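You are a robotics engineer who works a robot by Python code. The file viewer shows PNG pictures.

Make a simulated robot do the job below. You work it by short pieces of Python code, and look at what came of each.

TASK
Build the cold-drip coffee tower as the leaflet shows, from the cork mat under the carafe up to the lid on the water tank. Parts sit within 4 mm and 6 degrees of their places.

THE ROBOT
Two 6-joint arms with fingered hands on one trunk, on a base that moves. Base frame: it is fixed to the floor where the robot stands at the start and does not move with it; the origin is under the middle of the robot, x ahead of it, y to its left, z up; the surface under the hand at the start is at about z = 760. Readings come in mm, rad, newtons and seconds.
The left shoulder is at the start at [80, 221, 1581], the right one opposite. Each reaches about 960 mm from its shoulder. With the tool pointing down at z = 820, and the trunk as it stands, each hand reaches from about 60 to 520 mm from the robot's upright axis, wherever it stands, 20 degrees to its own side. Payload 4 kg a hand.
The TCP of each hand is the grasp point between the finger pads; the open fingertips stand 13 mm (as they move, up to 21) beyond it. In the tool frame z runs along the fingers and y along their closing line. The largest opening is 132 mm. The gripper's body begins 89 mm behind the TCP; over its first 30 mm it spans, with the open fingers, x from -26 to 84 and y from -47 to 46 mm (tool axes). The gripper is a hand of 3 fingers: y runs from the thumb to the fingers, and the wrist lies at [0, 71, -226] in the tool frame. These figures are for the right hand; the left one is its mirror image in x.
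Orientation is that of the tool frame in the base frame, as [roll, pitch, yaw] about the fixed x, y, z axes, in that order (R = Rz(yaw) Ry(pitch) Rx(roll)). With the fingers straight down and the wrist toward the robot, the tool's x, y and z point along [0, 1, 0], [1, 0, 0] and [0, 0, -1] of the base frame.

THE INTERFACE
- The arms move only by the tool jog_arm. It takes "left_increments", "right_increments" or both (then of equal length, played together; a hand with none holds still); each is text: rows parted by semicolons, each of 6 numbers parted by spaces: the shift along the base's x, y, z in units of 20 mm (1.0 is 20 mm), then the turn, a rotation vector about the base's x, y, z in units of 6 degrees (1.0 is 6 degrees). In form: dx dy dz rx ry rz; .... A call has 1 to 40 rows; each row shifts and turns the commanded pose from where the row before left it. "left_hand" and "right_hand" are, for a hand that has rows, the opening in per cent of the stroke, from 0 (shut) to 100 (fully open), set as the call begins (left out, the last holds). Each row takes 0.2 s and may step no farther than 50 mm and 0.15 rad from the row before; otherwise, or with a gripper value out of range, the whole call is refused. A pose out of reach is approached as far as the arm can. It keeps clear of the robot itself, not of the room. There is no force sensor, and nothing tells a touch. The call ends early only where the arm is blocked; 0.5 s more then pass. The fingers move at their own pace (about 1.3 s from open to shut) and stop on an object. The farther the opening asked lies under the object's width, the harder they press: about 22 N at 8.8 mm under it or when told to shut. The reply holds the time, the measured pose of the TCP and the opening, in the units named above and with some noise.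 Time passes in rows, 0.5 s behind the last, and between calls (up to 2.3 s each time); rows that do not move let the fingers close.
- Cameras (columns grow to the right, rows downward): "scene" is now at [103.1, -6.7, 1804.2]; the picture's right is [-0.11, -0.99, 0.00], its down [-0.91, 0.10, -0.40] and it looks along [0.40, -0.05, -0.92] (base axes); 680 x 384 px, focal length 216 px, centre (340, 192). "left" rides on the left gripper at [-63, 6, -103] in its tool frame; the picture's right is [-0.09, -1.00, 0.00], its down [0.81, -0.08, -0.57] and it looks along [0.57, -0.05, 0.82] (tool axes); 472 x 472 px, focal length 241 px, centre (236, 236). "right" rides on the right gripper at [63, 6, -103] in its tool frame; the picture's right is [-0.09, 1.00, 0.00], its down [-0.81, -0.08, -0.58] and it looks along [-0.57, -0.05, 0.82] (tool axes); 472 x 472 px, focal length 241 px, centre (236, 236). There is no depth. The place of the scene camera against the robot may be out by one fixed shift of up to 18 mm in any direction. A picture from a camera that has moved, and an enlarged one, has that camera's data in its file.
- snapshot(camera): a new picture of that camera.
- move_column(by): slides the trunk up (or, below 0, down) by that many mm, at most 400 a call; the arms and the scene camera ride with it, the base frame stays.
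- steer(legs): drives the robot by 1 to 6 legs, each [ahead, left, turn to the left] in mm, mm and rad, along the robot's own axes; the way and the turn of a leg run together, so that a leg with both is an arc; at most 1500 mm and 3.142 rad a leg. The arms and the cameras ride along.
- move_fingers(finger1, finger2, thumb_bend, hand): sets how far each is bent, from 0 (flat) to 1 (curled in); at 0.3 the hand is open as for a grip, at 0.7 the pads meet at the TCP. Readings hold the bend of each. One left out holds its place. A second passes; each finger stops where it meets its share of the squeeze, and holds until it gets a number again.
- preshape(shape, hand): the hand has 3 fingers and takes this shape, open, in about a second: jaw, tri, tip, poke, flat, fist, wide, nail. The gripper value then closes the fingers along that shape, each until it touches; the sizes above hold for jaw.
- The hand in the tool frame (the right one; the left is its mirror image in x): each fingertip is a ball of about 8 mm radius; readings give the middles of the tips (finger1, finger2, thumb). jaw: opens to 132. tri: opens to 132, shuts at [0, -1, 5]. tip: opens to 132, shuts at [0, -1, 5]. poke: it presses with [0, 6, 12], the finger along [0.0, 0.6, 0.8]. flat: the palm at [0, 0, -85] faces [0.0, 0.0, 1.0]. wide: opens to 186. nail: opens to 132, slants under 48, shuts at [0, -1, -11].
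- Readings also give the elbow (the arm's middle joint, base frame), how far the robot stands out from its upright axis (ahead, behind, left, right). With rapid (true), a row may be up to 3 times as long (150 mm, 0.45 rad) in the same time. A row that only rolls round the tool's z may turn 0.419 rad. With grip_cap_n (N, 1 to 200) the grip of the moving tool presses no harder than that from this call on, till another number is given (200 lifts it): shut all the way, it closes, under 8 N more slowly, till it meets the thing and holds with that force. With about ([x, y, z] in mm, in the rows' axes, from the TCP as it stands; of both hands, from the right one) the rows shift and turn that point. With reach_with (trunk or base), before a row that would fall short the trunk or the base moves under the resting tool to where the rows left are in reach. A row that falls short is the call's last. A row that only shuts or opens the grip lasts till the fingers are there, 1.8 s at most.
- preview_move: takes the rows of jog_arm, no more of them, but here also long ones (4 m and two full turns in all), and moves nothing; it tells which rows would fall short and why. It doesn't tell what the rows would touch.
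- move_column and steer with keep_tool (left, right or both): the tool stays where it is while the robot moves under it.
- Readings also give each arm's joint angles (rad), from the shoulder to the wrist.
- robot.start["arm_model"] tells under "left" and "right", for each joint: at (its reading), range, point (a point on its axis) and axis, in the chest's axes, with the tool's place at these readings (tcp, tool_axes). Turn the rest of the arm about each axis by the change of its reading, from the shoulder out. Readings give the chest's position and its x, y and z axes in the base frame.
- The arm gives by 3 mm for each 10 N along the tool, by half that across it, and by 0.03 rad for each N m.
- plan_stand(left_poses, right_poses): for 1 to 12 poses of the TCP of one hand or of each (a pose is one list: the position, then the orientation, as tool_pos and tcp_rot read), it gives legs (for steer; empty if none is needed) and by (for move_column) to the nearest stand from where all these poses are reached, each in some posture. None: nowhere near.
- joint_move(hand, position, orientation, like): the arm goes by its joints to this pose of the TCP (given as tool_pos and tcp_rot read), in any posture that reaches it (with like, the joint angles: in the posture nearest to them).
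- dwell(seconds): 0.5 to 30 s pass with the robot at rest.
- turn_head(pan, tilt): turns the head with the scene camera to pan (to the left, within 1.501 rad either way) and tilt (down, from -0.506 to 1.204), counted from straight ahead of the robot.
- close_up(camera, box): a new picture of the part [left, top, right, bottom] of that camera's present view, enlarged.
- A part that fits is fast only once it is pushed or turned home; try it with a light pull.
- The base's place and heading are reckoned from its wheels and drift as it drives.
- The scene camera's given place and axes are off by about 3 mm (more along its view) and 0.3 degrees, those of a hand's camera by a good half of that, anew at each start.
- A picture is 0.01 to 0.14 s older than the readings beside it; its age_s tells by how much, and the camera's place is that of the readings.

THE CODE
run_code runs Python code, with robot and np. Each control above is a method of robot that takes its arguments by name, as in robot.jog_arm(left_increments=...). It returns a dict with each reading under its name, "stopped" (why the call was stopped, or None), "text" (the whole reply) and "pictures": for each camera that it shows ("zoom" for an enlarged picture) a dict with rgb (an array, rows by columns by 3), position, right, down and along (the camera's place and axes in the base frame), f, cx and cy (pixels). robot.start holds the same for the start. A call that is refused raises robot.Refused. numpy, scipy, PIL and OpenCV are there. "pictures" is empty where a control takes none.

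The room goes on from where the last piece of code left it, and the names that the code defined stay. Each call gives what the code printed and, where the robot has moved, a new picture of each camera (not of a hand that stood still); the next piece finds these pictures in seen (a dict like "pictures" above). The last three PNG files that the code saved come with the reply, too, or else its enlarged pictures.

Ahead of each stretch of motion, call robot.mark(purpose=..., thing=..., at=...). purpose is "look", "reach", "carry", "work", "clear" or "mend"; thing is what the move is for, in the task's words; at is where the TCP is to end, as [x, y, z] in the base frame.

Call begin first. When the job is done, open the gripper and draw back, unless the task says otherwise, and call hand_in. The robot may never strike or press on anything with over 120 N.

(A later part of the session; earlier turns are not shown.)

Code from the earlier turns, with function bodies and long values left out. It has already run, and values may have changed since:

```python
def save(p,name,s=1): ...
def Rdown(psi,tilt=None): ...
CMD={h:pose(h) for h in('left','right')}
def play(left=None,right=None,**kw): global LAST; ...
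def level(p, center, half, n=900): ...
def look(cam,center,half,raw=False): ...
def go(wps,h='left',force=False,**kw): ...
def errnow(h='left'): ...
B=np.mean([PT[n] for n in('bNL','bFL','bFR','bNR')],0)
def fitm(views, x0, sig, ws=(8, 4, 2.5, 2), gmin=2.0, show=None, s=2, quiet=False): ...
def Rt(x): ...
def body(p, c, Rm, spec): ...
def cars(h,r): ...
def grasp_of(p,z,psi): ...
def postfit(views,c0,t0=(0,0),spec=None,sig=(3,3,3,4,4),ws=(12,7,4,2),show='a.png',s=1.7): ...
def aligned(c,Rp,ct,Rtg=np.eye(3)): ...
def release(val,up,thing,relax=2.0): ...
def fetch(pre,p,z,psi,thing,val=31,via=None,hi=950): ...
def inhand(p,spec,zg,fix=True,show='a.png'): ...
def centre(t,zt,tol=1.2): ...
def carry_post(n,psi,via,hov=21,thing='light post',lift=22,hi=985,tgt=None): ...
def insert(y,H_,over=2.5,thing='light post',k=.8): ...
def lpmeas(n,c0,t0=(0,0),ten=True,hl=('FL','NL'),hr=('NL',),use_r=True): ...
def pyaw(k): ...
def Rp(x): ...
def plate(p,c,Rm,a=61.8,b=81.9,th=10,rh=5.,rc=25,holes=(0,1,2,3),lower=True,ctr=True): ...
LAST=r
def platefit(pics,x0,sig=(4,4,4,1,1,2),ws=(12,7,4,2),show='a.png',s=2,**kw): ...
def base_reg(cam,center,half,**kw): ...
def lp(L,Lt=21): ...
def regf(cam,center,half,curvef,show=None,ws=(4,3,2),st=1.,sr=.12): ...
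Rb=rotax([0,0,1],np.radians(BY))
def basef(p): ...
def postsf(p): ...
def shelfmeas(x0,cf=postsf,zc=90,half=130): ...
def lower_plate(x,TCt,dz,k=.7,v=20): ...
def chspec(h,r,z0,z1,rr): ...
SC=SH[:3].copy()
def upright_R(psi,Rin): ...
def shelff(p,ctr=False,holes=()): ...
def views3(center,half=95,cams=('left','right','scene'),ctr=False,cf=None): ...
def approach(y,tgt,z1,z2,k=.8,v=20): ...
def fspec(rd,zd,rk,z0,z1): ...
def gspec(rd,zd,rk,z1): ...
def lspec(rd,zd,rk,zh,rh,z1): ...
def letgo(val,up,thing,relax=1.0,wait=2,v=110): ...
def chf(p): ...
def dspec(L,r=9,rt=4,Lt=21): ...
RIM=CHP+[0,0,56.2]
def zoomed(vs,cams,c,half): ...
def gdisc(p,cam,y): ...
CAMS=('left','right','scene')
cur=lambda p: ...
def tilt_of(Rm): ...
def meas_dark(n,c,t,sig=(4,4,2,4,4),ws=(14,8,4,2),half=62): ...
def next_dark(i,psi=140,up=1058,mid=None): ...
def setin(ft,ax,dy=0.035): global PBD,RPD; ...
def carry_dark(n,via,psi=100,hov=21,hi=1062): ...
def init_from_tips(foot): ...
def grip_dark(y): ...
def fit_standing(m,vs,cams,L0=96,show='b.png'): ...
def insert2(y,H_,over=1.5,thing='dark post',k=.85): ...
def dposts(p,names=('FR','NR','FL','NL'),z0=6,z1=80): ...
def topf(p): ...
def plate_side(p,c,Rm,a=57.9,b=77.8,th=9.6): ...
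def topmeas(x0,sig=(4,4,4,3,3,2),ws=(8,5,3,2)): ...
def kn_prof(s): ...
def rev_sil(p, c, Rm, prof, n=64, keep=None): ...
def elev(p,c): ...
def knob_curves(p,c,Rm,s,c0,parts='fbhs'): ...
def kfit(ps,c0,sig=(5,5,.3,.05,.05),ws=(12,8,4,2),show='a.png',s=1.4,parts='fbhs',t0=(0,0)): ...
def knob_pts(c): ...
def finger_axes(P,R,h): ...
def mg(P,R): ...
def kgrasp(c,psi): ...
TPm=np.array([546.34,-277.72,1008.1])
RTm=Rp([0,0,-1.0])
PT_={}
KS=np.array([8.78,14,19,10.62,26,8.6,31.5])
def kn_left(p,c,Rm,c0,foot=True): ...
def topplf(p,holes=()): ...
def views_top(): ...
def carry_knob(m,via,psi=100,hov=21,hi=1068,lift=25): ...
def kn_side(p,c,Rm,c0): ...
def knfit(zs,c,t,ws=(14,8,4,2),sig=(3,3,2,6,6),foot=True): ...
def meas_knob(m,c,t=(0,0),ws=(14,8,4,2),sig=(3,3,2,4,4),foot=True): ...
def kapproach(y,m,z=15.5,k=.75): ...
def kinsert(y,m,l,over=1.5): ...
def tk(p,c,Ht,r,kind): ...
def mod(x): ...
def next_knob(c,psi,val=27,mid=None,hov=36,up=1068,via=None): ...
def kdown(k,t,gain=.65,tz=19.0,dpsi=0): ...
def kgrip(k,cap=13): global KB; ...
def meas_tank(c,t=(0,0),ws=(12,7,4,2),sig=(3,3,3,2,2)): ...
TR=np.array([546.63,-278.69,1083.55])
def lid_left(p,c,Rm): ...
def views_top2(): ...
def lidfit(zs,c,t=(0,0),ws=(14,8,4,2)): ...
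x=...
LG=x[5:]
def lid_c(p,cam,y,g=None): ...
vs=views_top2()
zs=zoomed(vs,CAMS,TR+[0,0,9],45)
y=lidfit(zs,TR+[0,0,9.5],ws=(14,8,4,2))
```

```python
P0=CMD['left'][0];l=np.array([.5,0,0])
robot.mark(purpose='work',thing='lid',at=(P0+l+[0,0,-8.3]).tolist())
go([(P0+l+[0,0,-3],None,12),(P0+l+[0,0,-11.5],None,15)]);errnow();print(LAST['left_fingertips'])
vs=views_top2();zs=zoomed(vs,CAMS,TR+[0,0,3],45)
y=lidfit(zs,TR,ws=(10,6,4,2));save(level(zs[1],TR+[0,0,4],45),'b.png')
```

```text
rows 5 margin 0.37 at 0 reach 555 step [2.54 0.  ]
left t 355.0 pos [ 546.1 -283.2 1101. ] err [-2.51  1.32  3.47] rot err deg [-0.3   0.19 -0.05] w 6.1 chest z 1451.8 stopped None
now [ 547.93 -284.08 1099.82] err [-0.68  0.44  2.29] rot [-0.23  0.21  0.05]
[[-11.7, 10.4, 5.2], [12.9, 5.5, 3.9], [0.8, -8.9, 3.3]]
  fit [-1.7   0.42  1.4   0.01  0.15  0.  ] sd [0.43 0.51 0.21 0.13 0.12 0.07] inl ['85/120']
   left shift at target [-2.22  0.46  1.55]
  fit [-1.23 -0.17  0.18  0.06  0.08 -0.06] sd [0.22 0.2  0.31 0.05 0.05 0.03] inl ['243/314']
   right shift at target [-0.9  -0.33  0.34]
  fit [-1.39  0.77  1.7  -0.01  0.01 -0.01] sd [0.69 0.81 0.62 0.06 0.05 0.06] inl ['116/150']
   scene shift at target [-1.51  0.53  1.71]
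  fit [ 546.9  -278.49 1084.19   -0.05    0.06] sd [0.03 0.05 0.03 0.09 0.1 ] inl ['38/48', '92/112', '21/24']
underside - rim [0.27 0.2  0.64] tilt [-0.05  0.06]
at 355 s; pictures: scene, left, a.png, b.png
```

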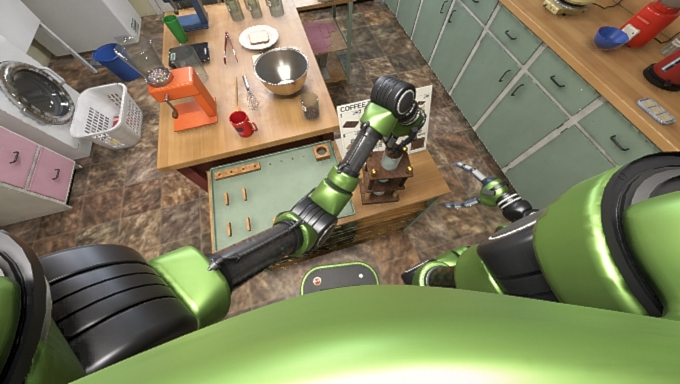

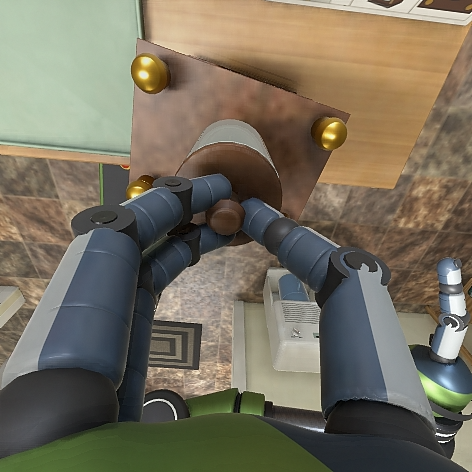

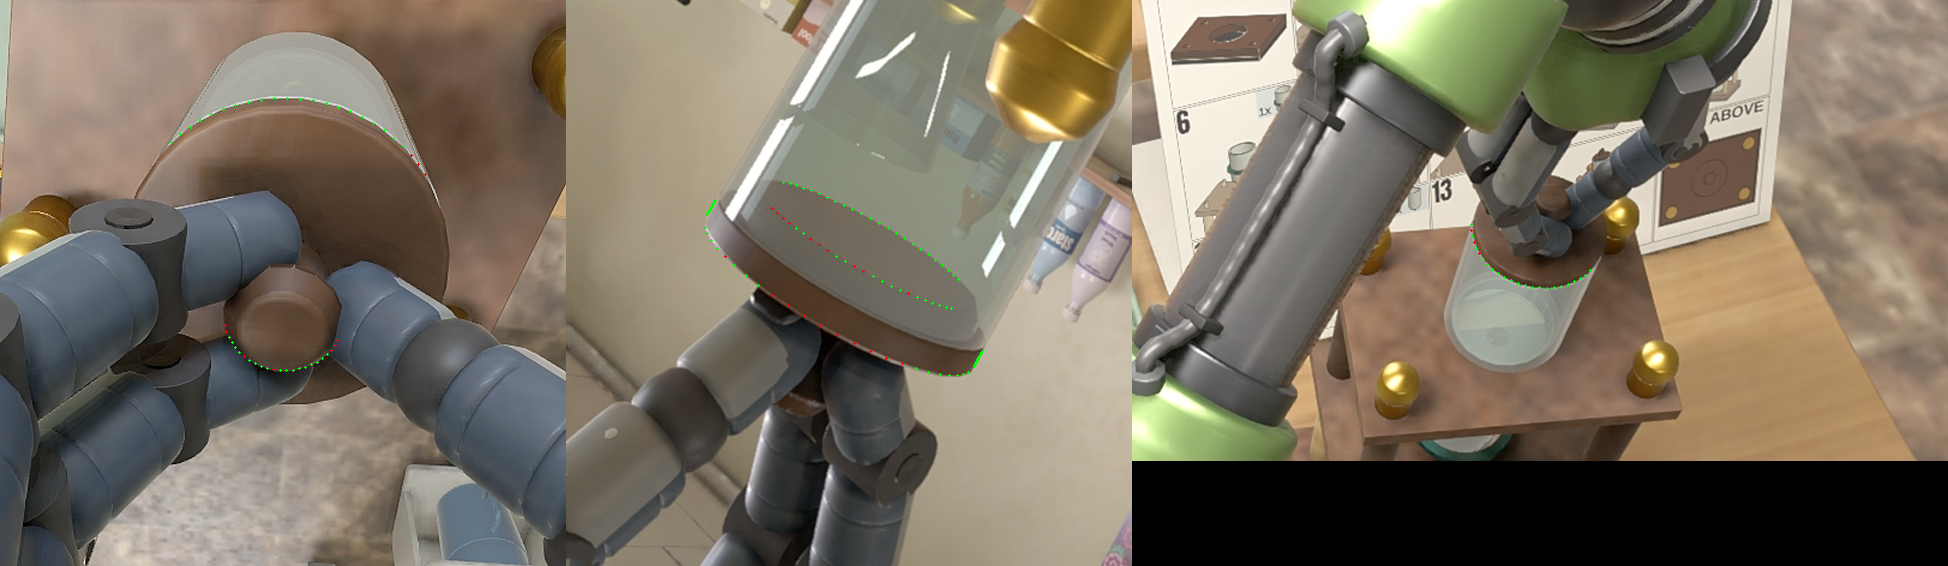

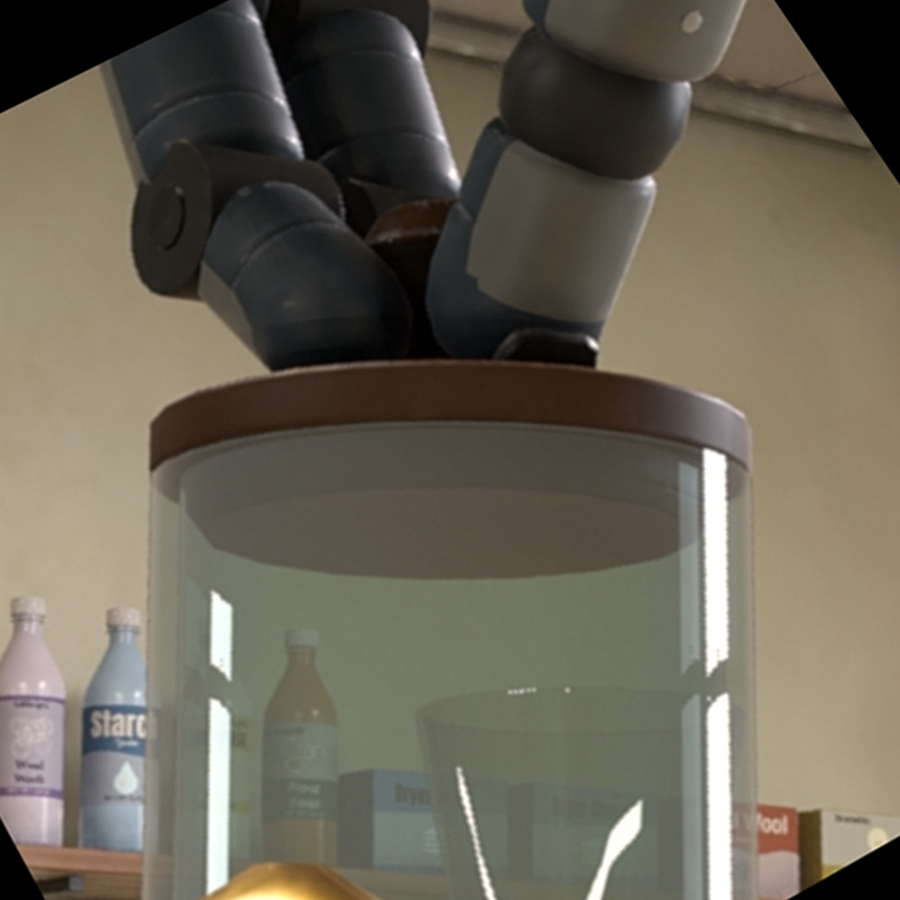

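```python
P0,R0_=CMD['left'];robot.mark(purpose='clear',thing='lid',at=[520,-40,1120])
r=play(left=[(P0+[0,0,2.0],R0_),(P0+[0,0,3.5],R0_),(P0+[0,0,4.0],R0_)],left_hand=34);print(r['left_fingertips'])
vs=views_top2();zs=zoomed(vs,CAMS,TR+[0,0,3],45)
y=lidfit(zs,TR,ws=(10,6,4,2));save(level(zs[1],TR+[0,0,8],45),'b.png')
print(CMD['right'], LAST['right_fingertips'])
```

```text
left t 356.1 pos [ 546.  -281.7 1102. ] err [-2.61  2.82  0.47] rot err deg [0.01 0.42 0.07] w 49.3 chest z 1451.6 stopped None
[[-12.0, 29.5, 4.3], [12.3, 38.5, 5.8], [-0.5, -33.1, 4.0]]
  fit [-1.   -0.04  0.44 -0.01  0.04  0.1 ] sd [0.43 0.51 0.21 0.13 0.12 0.07] inl ['70/120']
   left shift at target [-1.12 -0.17  0.48]
  fit [-1.13 -0.42  0.18  0.07  0.1  -0.03] sd [0.21 0.2  0.31 0.05 0.05 0.03] inl ['250/314']
   right shift at target [-0.94 -0.51  0.33]
  fit [-1.48  0.64  1.39 -0.03  0.   -0.02] sd [0.7  0.81 0.63 0.06 0.05 0.06] inl ['113/150']
   scene shift at target [-1.59  0.11  1.5 ]
  fit [ 546.62 -278.41 1084.24   -0.26    0.43] sd [0.03 0.05 0.03 0.09 0.1 ] inl ['35/48', '76/112', '18/24']
underside - rim [-0.01  0.28  0.69] tilt [-0.26  0.43]
(array([ 446. , -497.4,  984.6]), array([[ 0.16, -0.81,  0.57],
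       [-0.82,  0.22,  0.54],
       [-0.56, -0.55, -0.62]])) [[12.3, 74.3, 5.0], [-11.5, 74.2, 5.3], [0.0, -75.2, 4.2]]
at 356 s; pictures: scene, left, a.png, b.png
```

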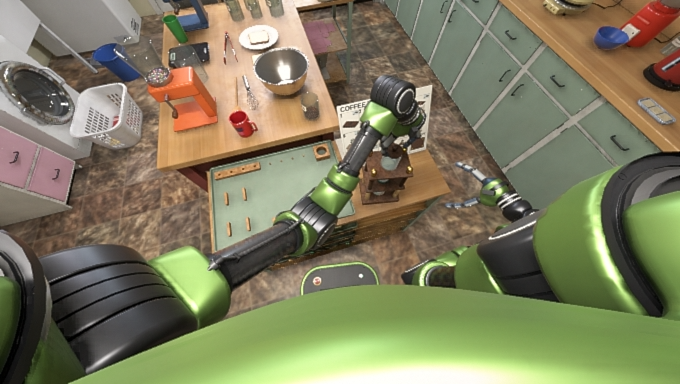

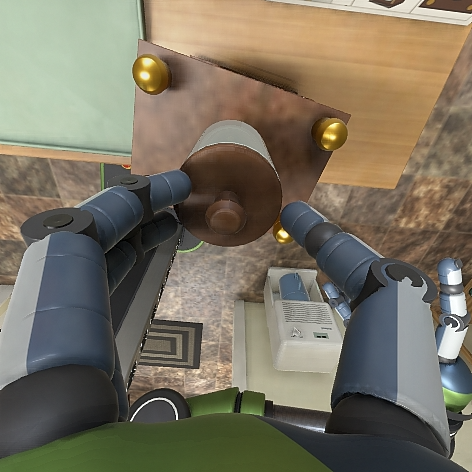

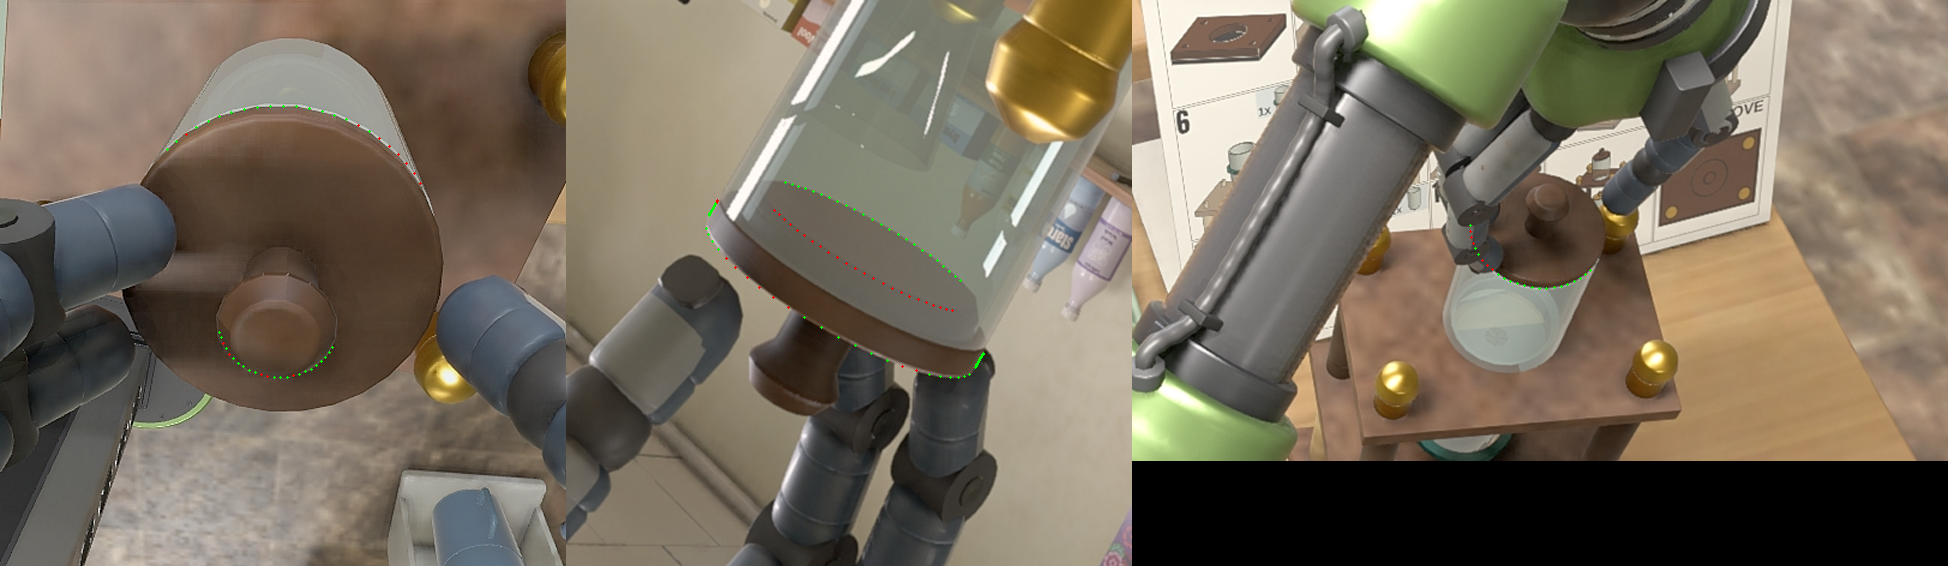

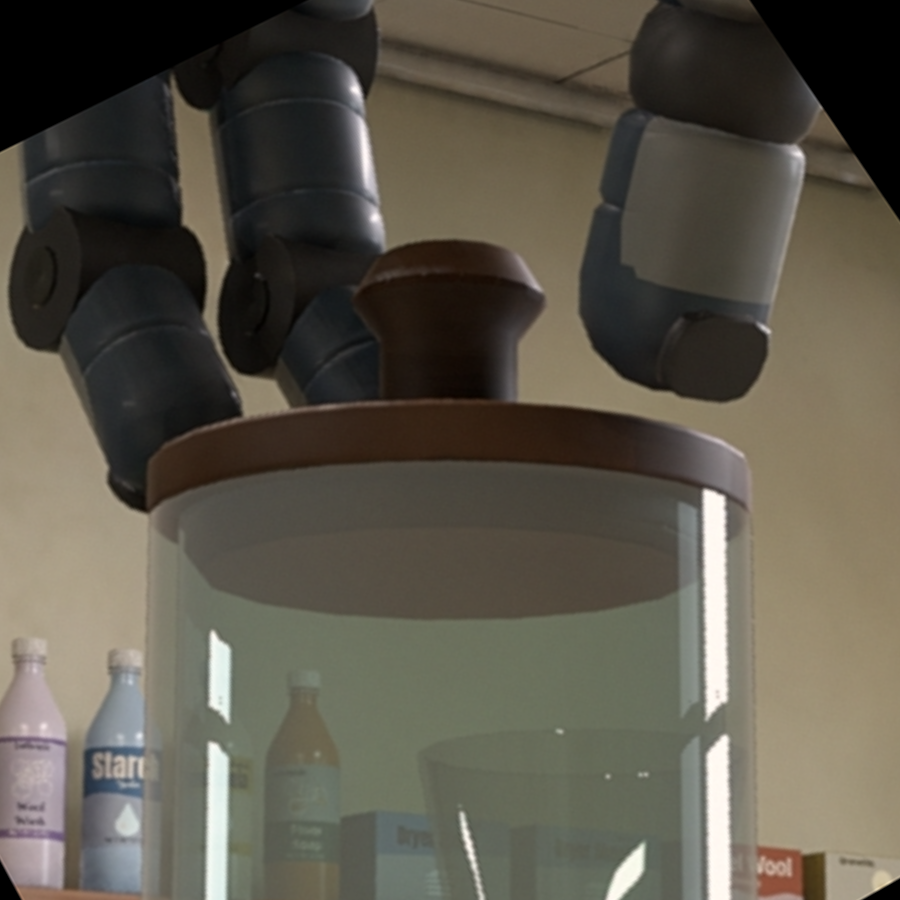

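```python
P0=CMD['left'][0]
r=go([(P0+[0,0,8],None,45),(P0+[0,0,45],None,110)])
r=go([(P0+[6,90,45],None,None,50),([580,-10,1040],Rdown(105),None)],left_hand=100)
vs=[regf('right',SC+[0,0,75],110,lambda p:plate_side(p,TPm,RTm)+dposts(p)+shelff(p),sr=.15),regf('scene',SC+[0,0,70],120,lambda p:topplf(p)[:4]+shelff(p)[2:3],sr=.15)]
a=look('right',[547,-278,945],200);save(level(a,[547,-278,940],195,1300),'a.png')
b=look('scene',[600,-278,930],190);save(b,'b.png',2.4)
c=look('left',[547,-278,945],200);save(c,'c.png',2)
```

```text
rows 4 margin 0.33 at 3 reach 553 step [18.98  0.  ]
left t 357.3 pos [ 546.9 -283.8 1146.6] err [-1.71  0.72  0.07] rot err deg [-0.13  0.22  0.01] w 45.4 chest z 1451.6 stopped None
rows 10 margin 0.21 at 3 reach 540 step [39.93  0.02]
left t 359.6 pos [ 578.5   -7.  1039.9] err [-1.5  3.  -0.1] rot err deg [-0.03  0.23 -0.13] w 131.6 chest z 1453.3 stopped None
  fit [-0.54  0.46  0.18  0.03  0.01  0.03] sd [0.18 0.14 0.19 0.03 0.03 0.03] inl ['323/454']
   right shift at target [-0.7   0.55  0.34]
  fit [-1.41  0.46  1.27 -0.01  0.    0.  ] sd [0.69 0.8  0.6  0.06 0.05 0.06] inl ['126/150']
   scene shift at target [-1.47  0.31  1.29]
at 360 s; pictures: scene, left, a.png, b.png, c.png
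```

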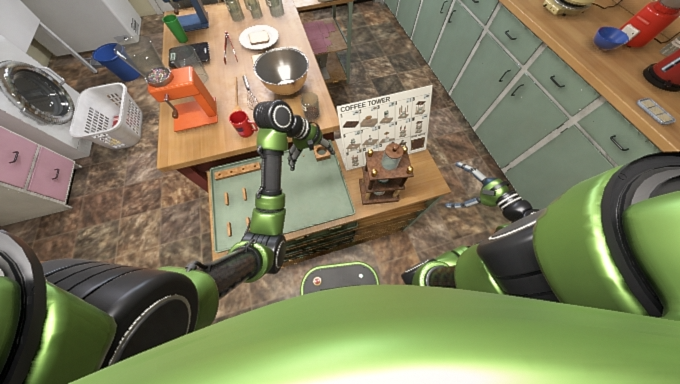

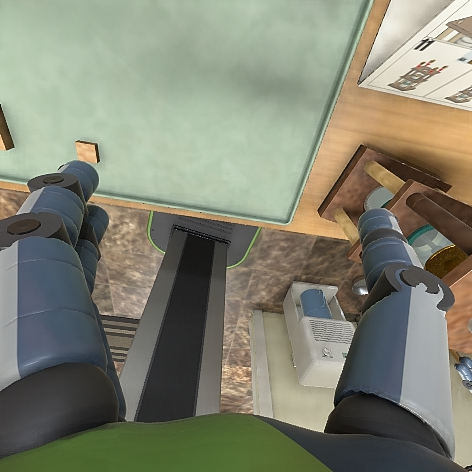

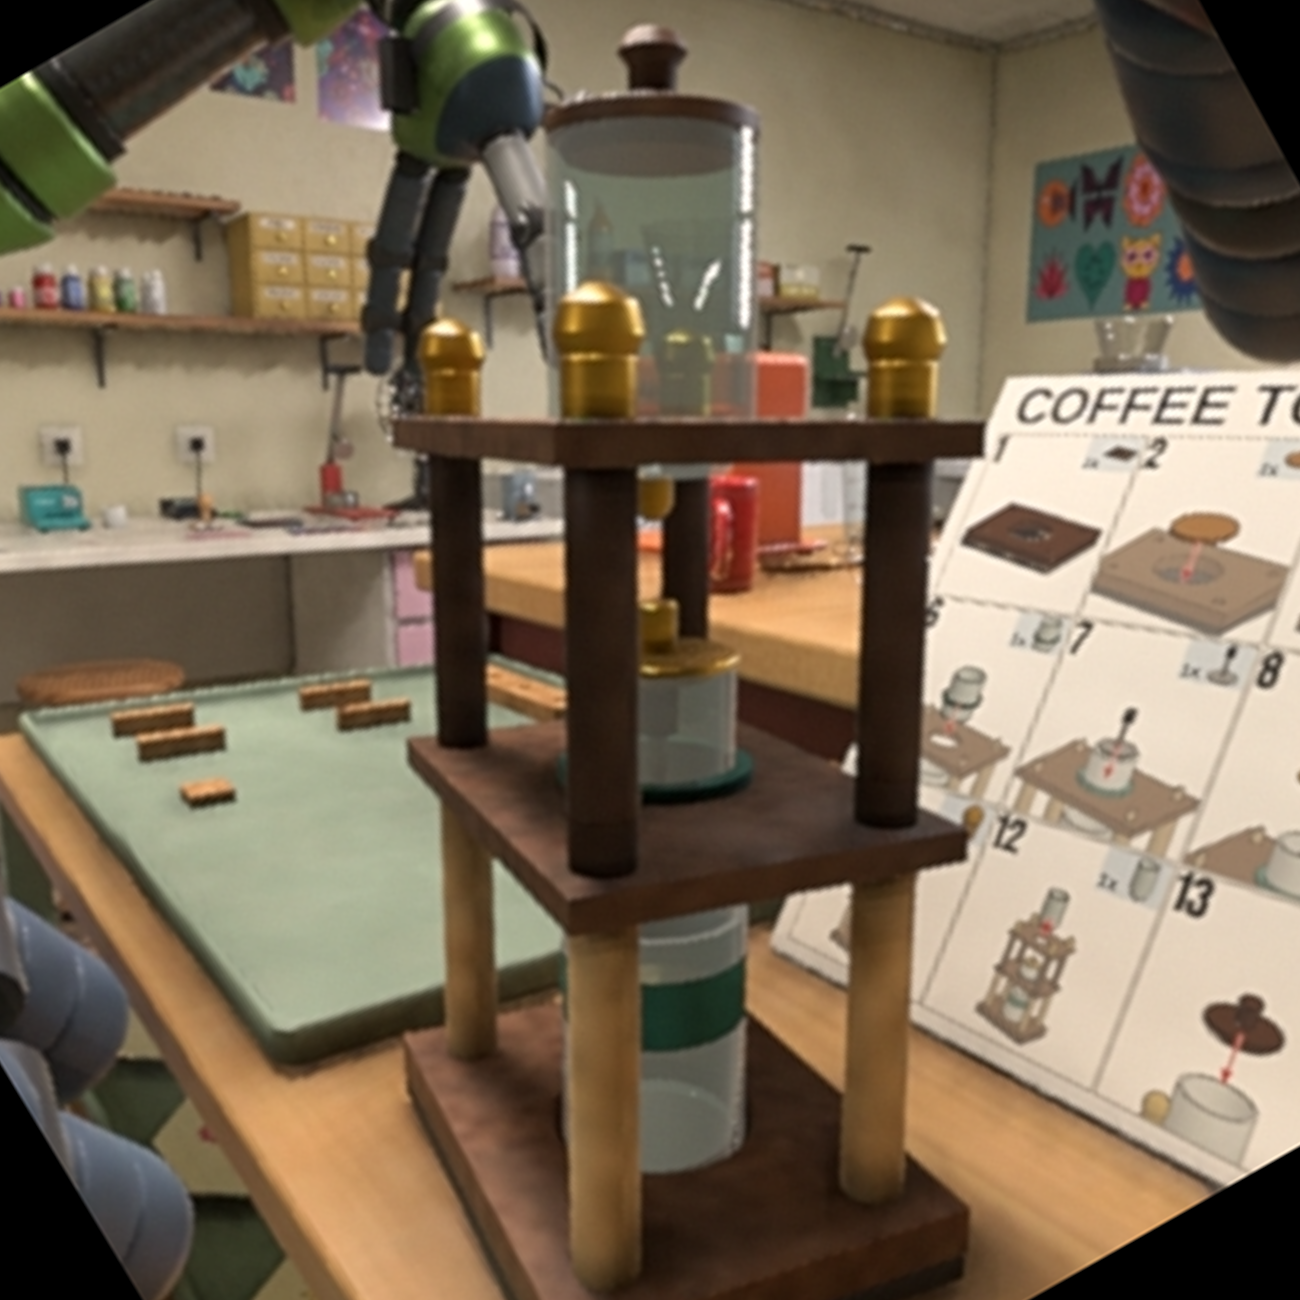

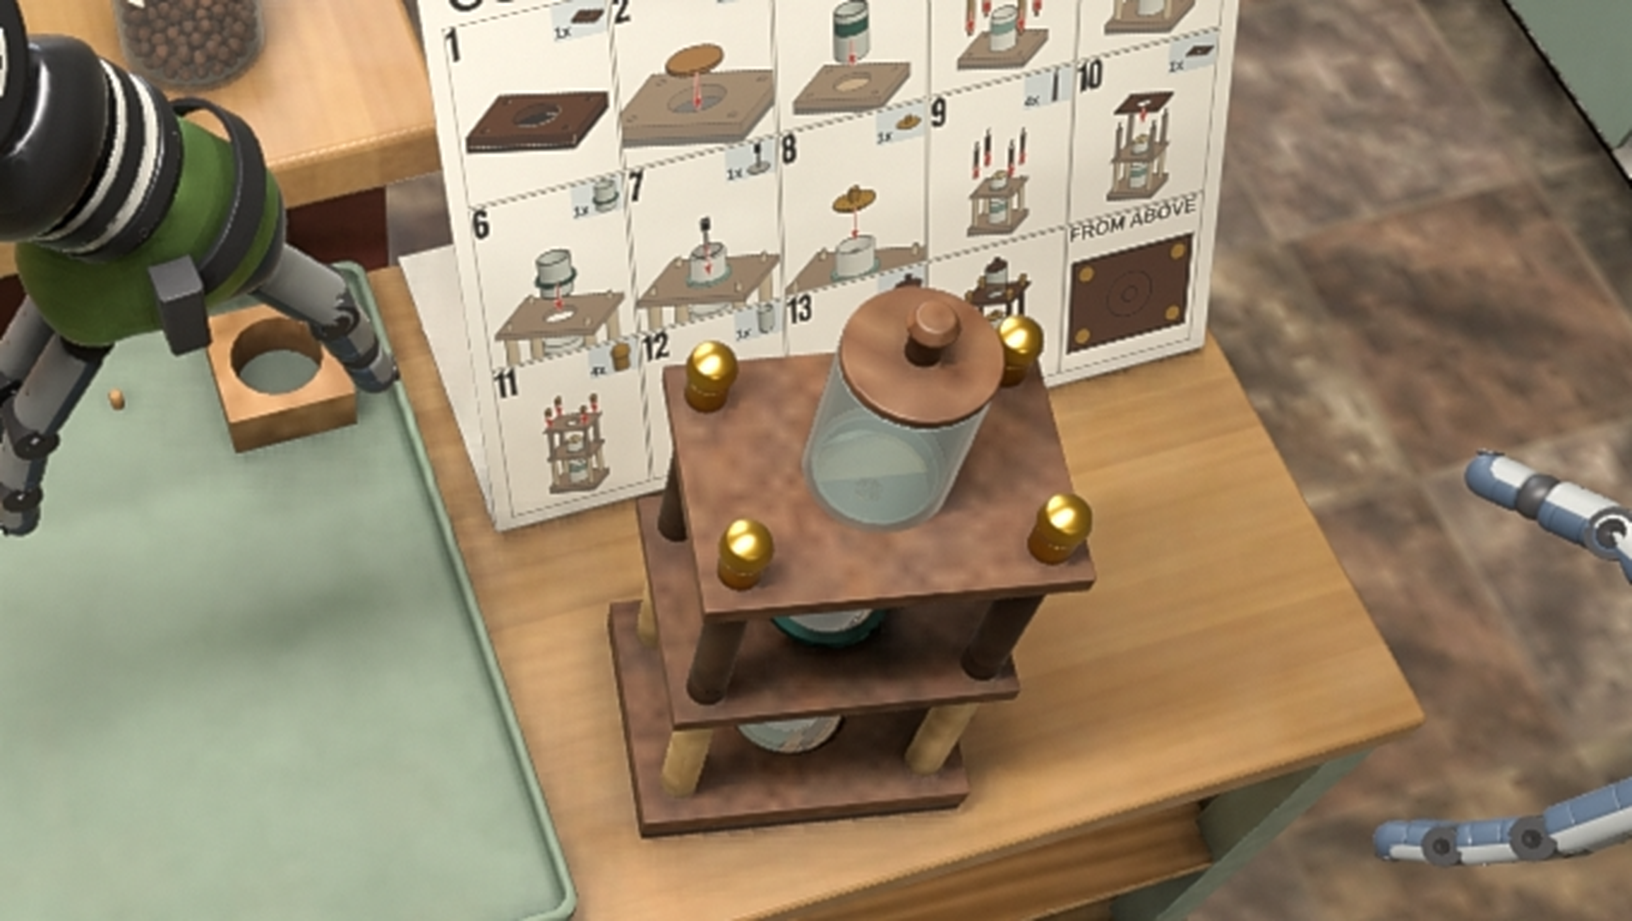

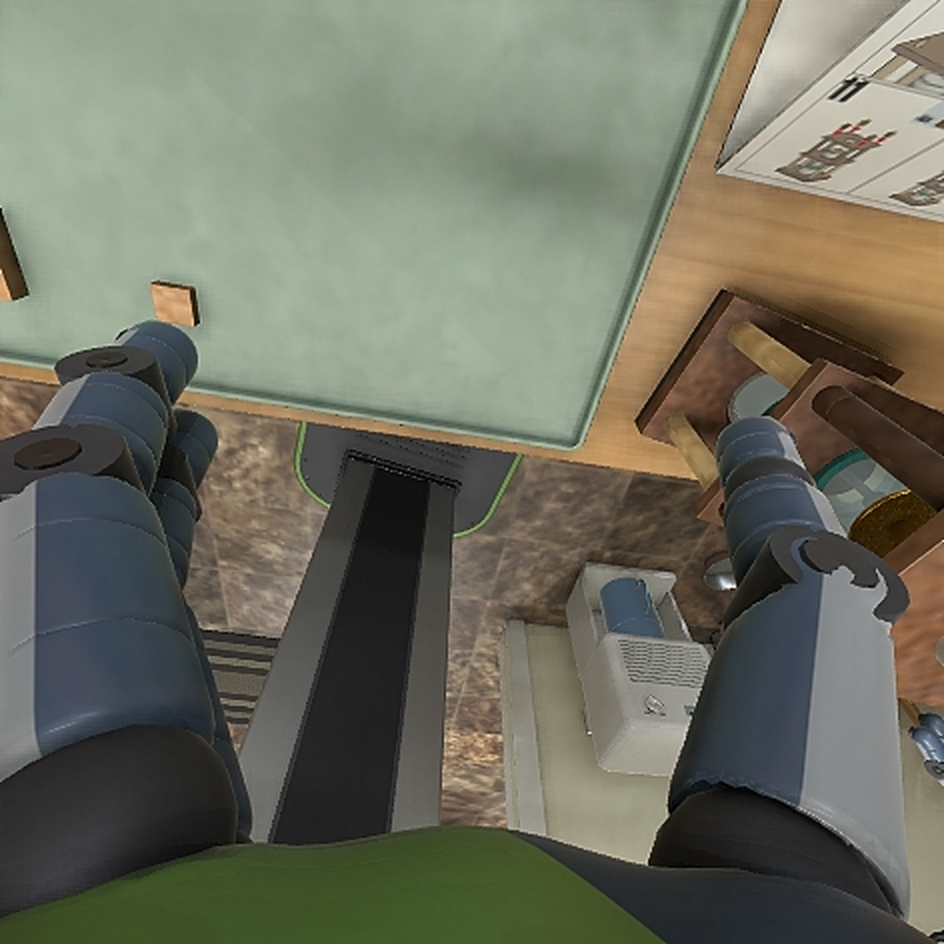

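```python
C2=('right','scene')
vb=[regf(k,B+[0,0,90],150,lambda p:postsf(p)+shelff(p),sr=.15) for k in C2]
print('views registered on base+shelf vs top plate:',[np.round(a['d']-b['d'],2) for a,b in zip(vb,vs)])
zs=zoomed(vs,C2,TR,45)
yl=fitm(lambda y:[(zs[0],body(zs[0],y[:3],Rt(y[3:]),[('n',LG[0],29.8,80),('s',1,30,4.4),('f',-LG[1],LG[2],60)])),(zs[1],body(zs[1],y[:3],Rt(y[3:]),[('n',.2,30,75),('f',LG[0],29.8,80)]))],np.r_[TR,0,0],(2,2,2,2,2),ws=(6,4,2),show='a.png',s=1.6)
print('lid - base axis',yl[:2]-B[:2],'above rim',yl[2]-TR[2],'tilt',yl[3:])
for m,(i,j) in dict(NL=(-1,1),FL=(1,1),FR=(1,-1),NR=(-1,-1)).items():
    zs=zoomed(vs,C2,PT_[m]+[0,0,15],28);c=PT_[m]
    y=fitm(lambda y:[(zs[0],body(zs[0],y[:3],Rt(y[3:]),[('s',1,8.8,13),('n',14,8.8,50)])),(zs[1],knob_curves(zs[1],y[:3],Rt(y[3:]),KS,c,'fbh'))],np.r_[c,0,0],(2,2,1,2,2),ws=(6,4,2),quiet=True)
    print(m,'knob - nominal',y[:2]-(B+Rb@[42*i,62*j,0])[:2],'z',round(y[2]-TPm[2],1),'tilt',y[3:])
zs=zoomed(vs,C2,RIM-[0,0,10],50);save(level(zs[0],RIM-[0,0,10],50),'b.png')
print('top plate',TPm[:2]-B[:2],'tank',TR[:2]-B[:2],'shelf',SC[:2]-B[:2],'chamber',RIM[:2]-B[:2])
s=robot.snapshot(camera='scene')['pictures']['scene'];save(s,'c.png',2.5)
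```

```text
fit [-0.65  1.35  0.15 -0.15 -0.26 -0.04] sd [0.32 0.27 0.23 0.04 0.04 0.05] inl ['307/452']
   right shift at target [0.16 0.9  0.02]
  fit [-2.47  0.37 -0.91 -0.01 -0.15 -0.06] sd [0.75 0.74 0.64 0.05 0.05 0.06] inl ['270/452']
   scene shift at target [-0.57 -0.1   0.14]
views registered on base+shelf vs top plate: [array([-0.12,  0.89, -0.03, -0.18, -0.27, -0.07]), array([-1.06, -0.1 , -2.18,  0.01, -0.16, -0.06])]
  fit [ 546.71 -278.63 1083.89    0.24   -0.12] sd [0.07 0.13 0.04 0.09 0.1 ] inl ['79/88', '36/48']
lid - base axis [-1.35 -0.24] above rim 0.3375859740094711 tilt [ 0.24 -0.12]
NL knob - nominal [-0.62  0.94] z 0.8 tilt [0.58 0.2 ]
FL knob - nominal [-1.57  0.99] z 0.4 tilt [-0.61 -3.52]
FR knob - nominal [-1.59  0.62] z 0.6 tilt [ 1.02 -0.26]
NR knob - nominal [-1.56  0.48] z 0.6 tilt [0.01 0.29]
top plate [-1.72  0.67] tank [-1.43 -0.3 ] shelf [-0.5   0.74] chamber [0.68 1.53]
at 360 s; pictures: a.png, b.png, c.png
```

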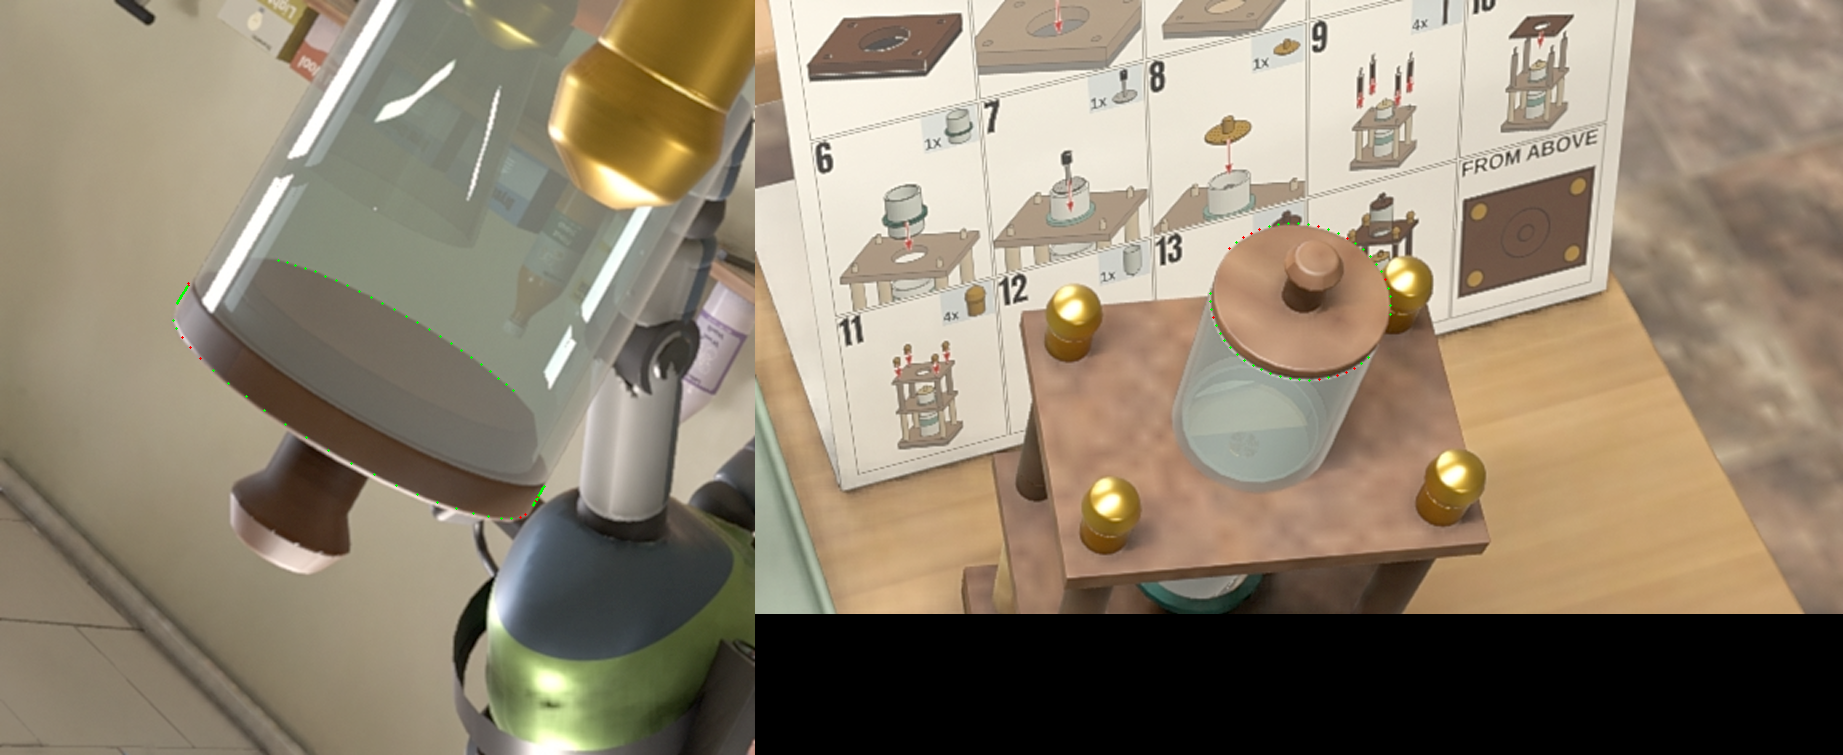

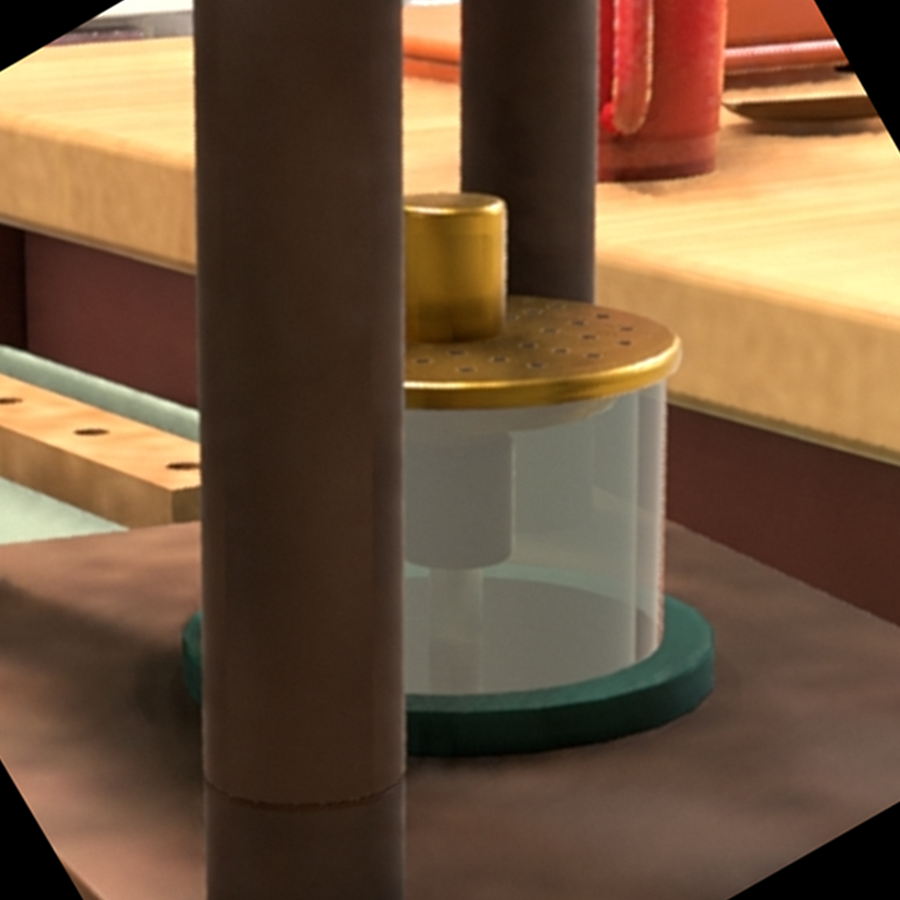

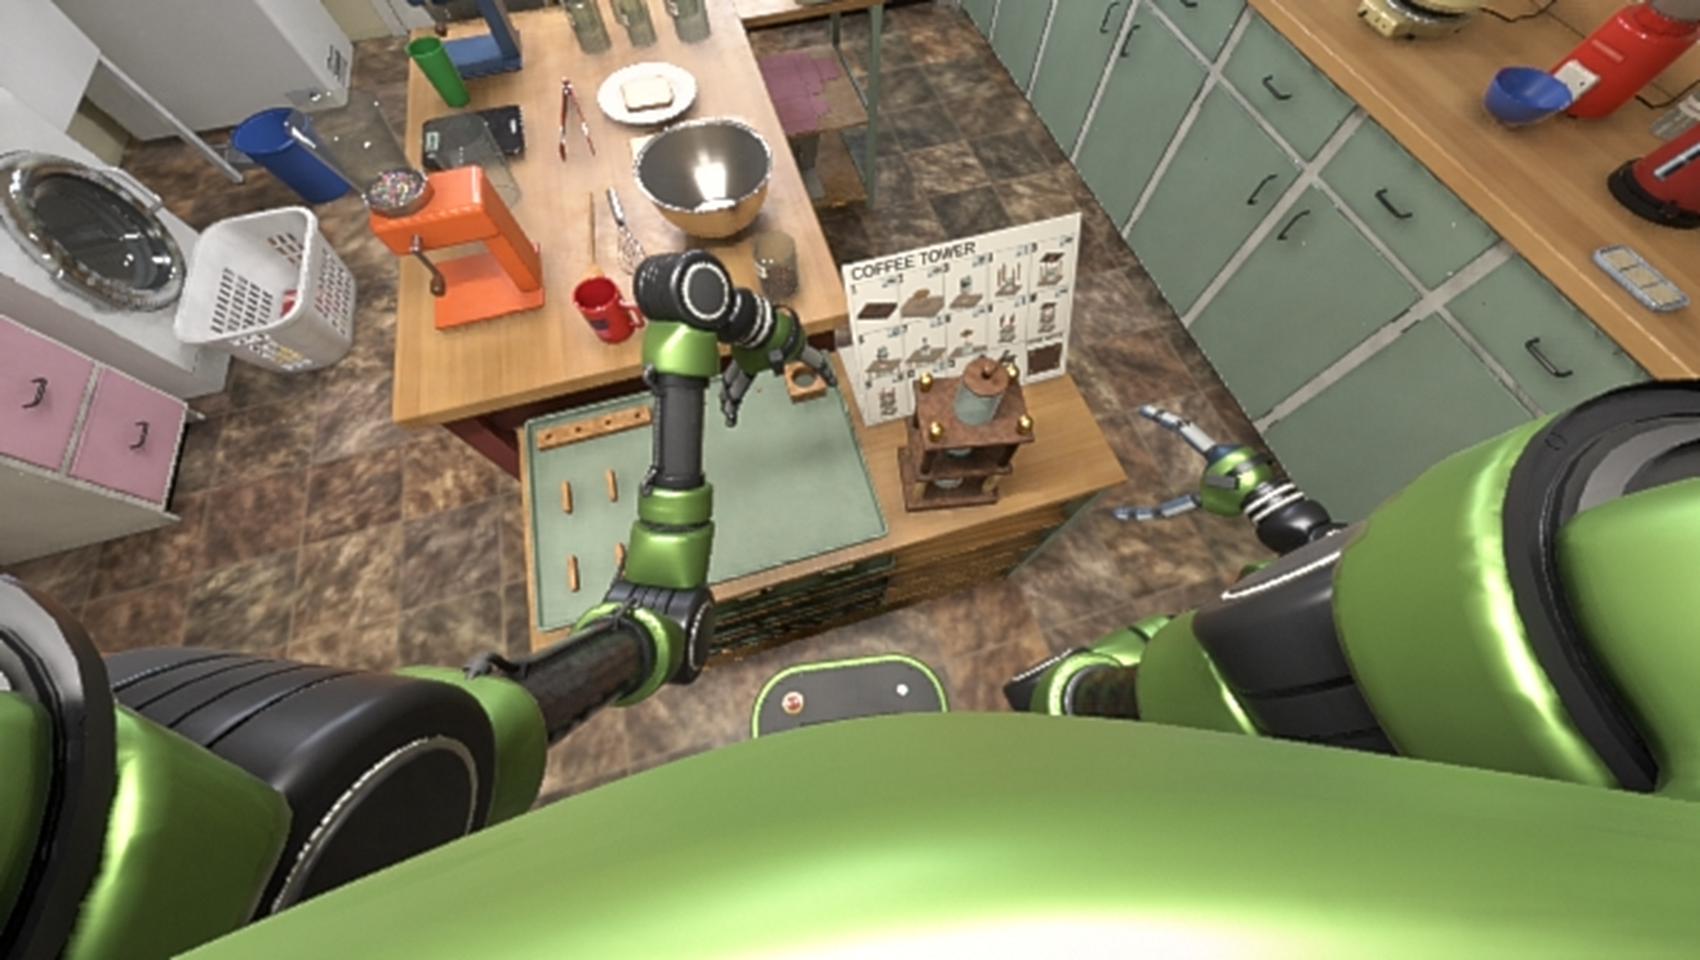

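Request:
hand_in()

```text
Handed in.
```

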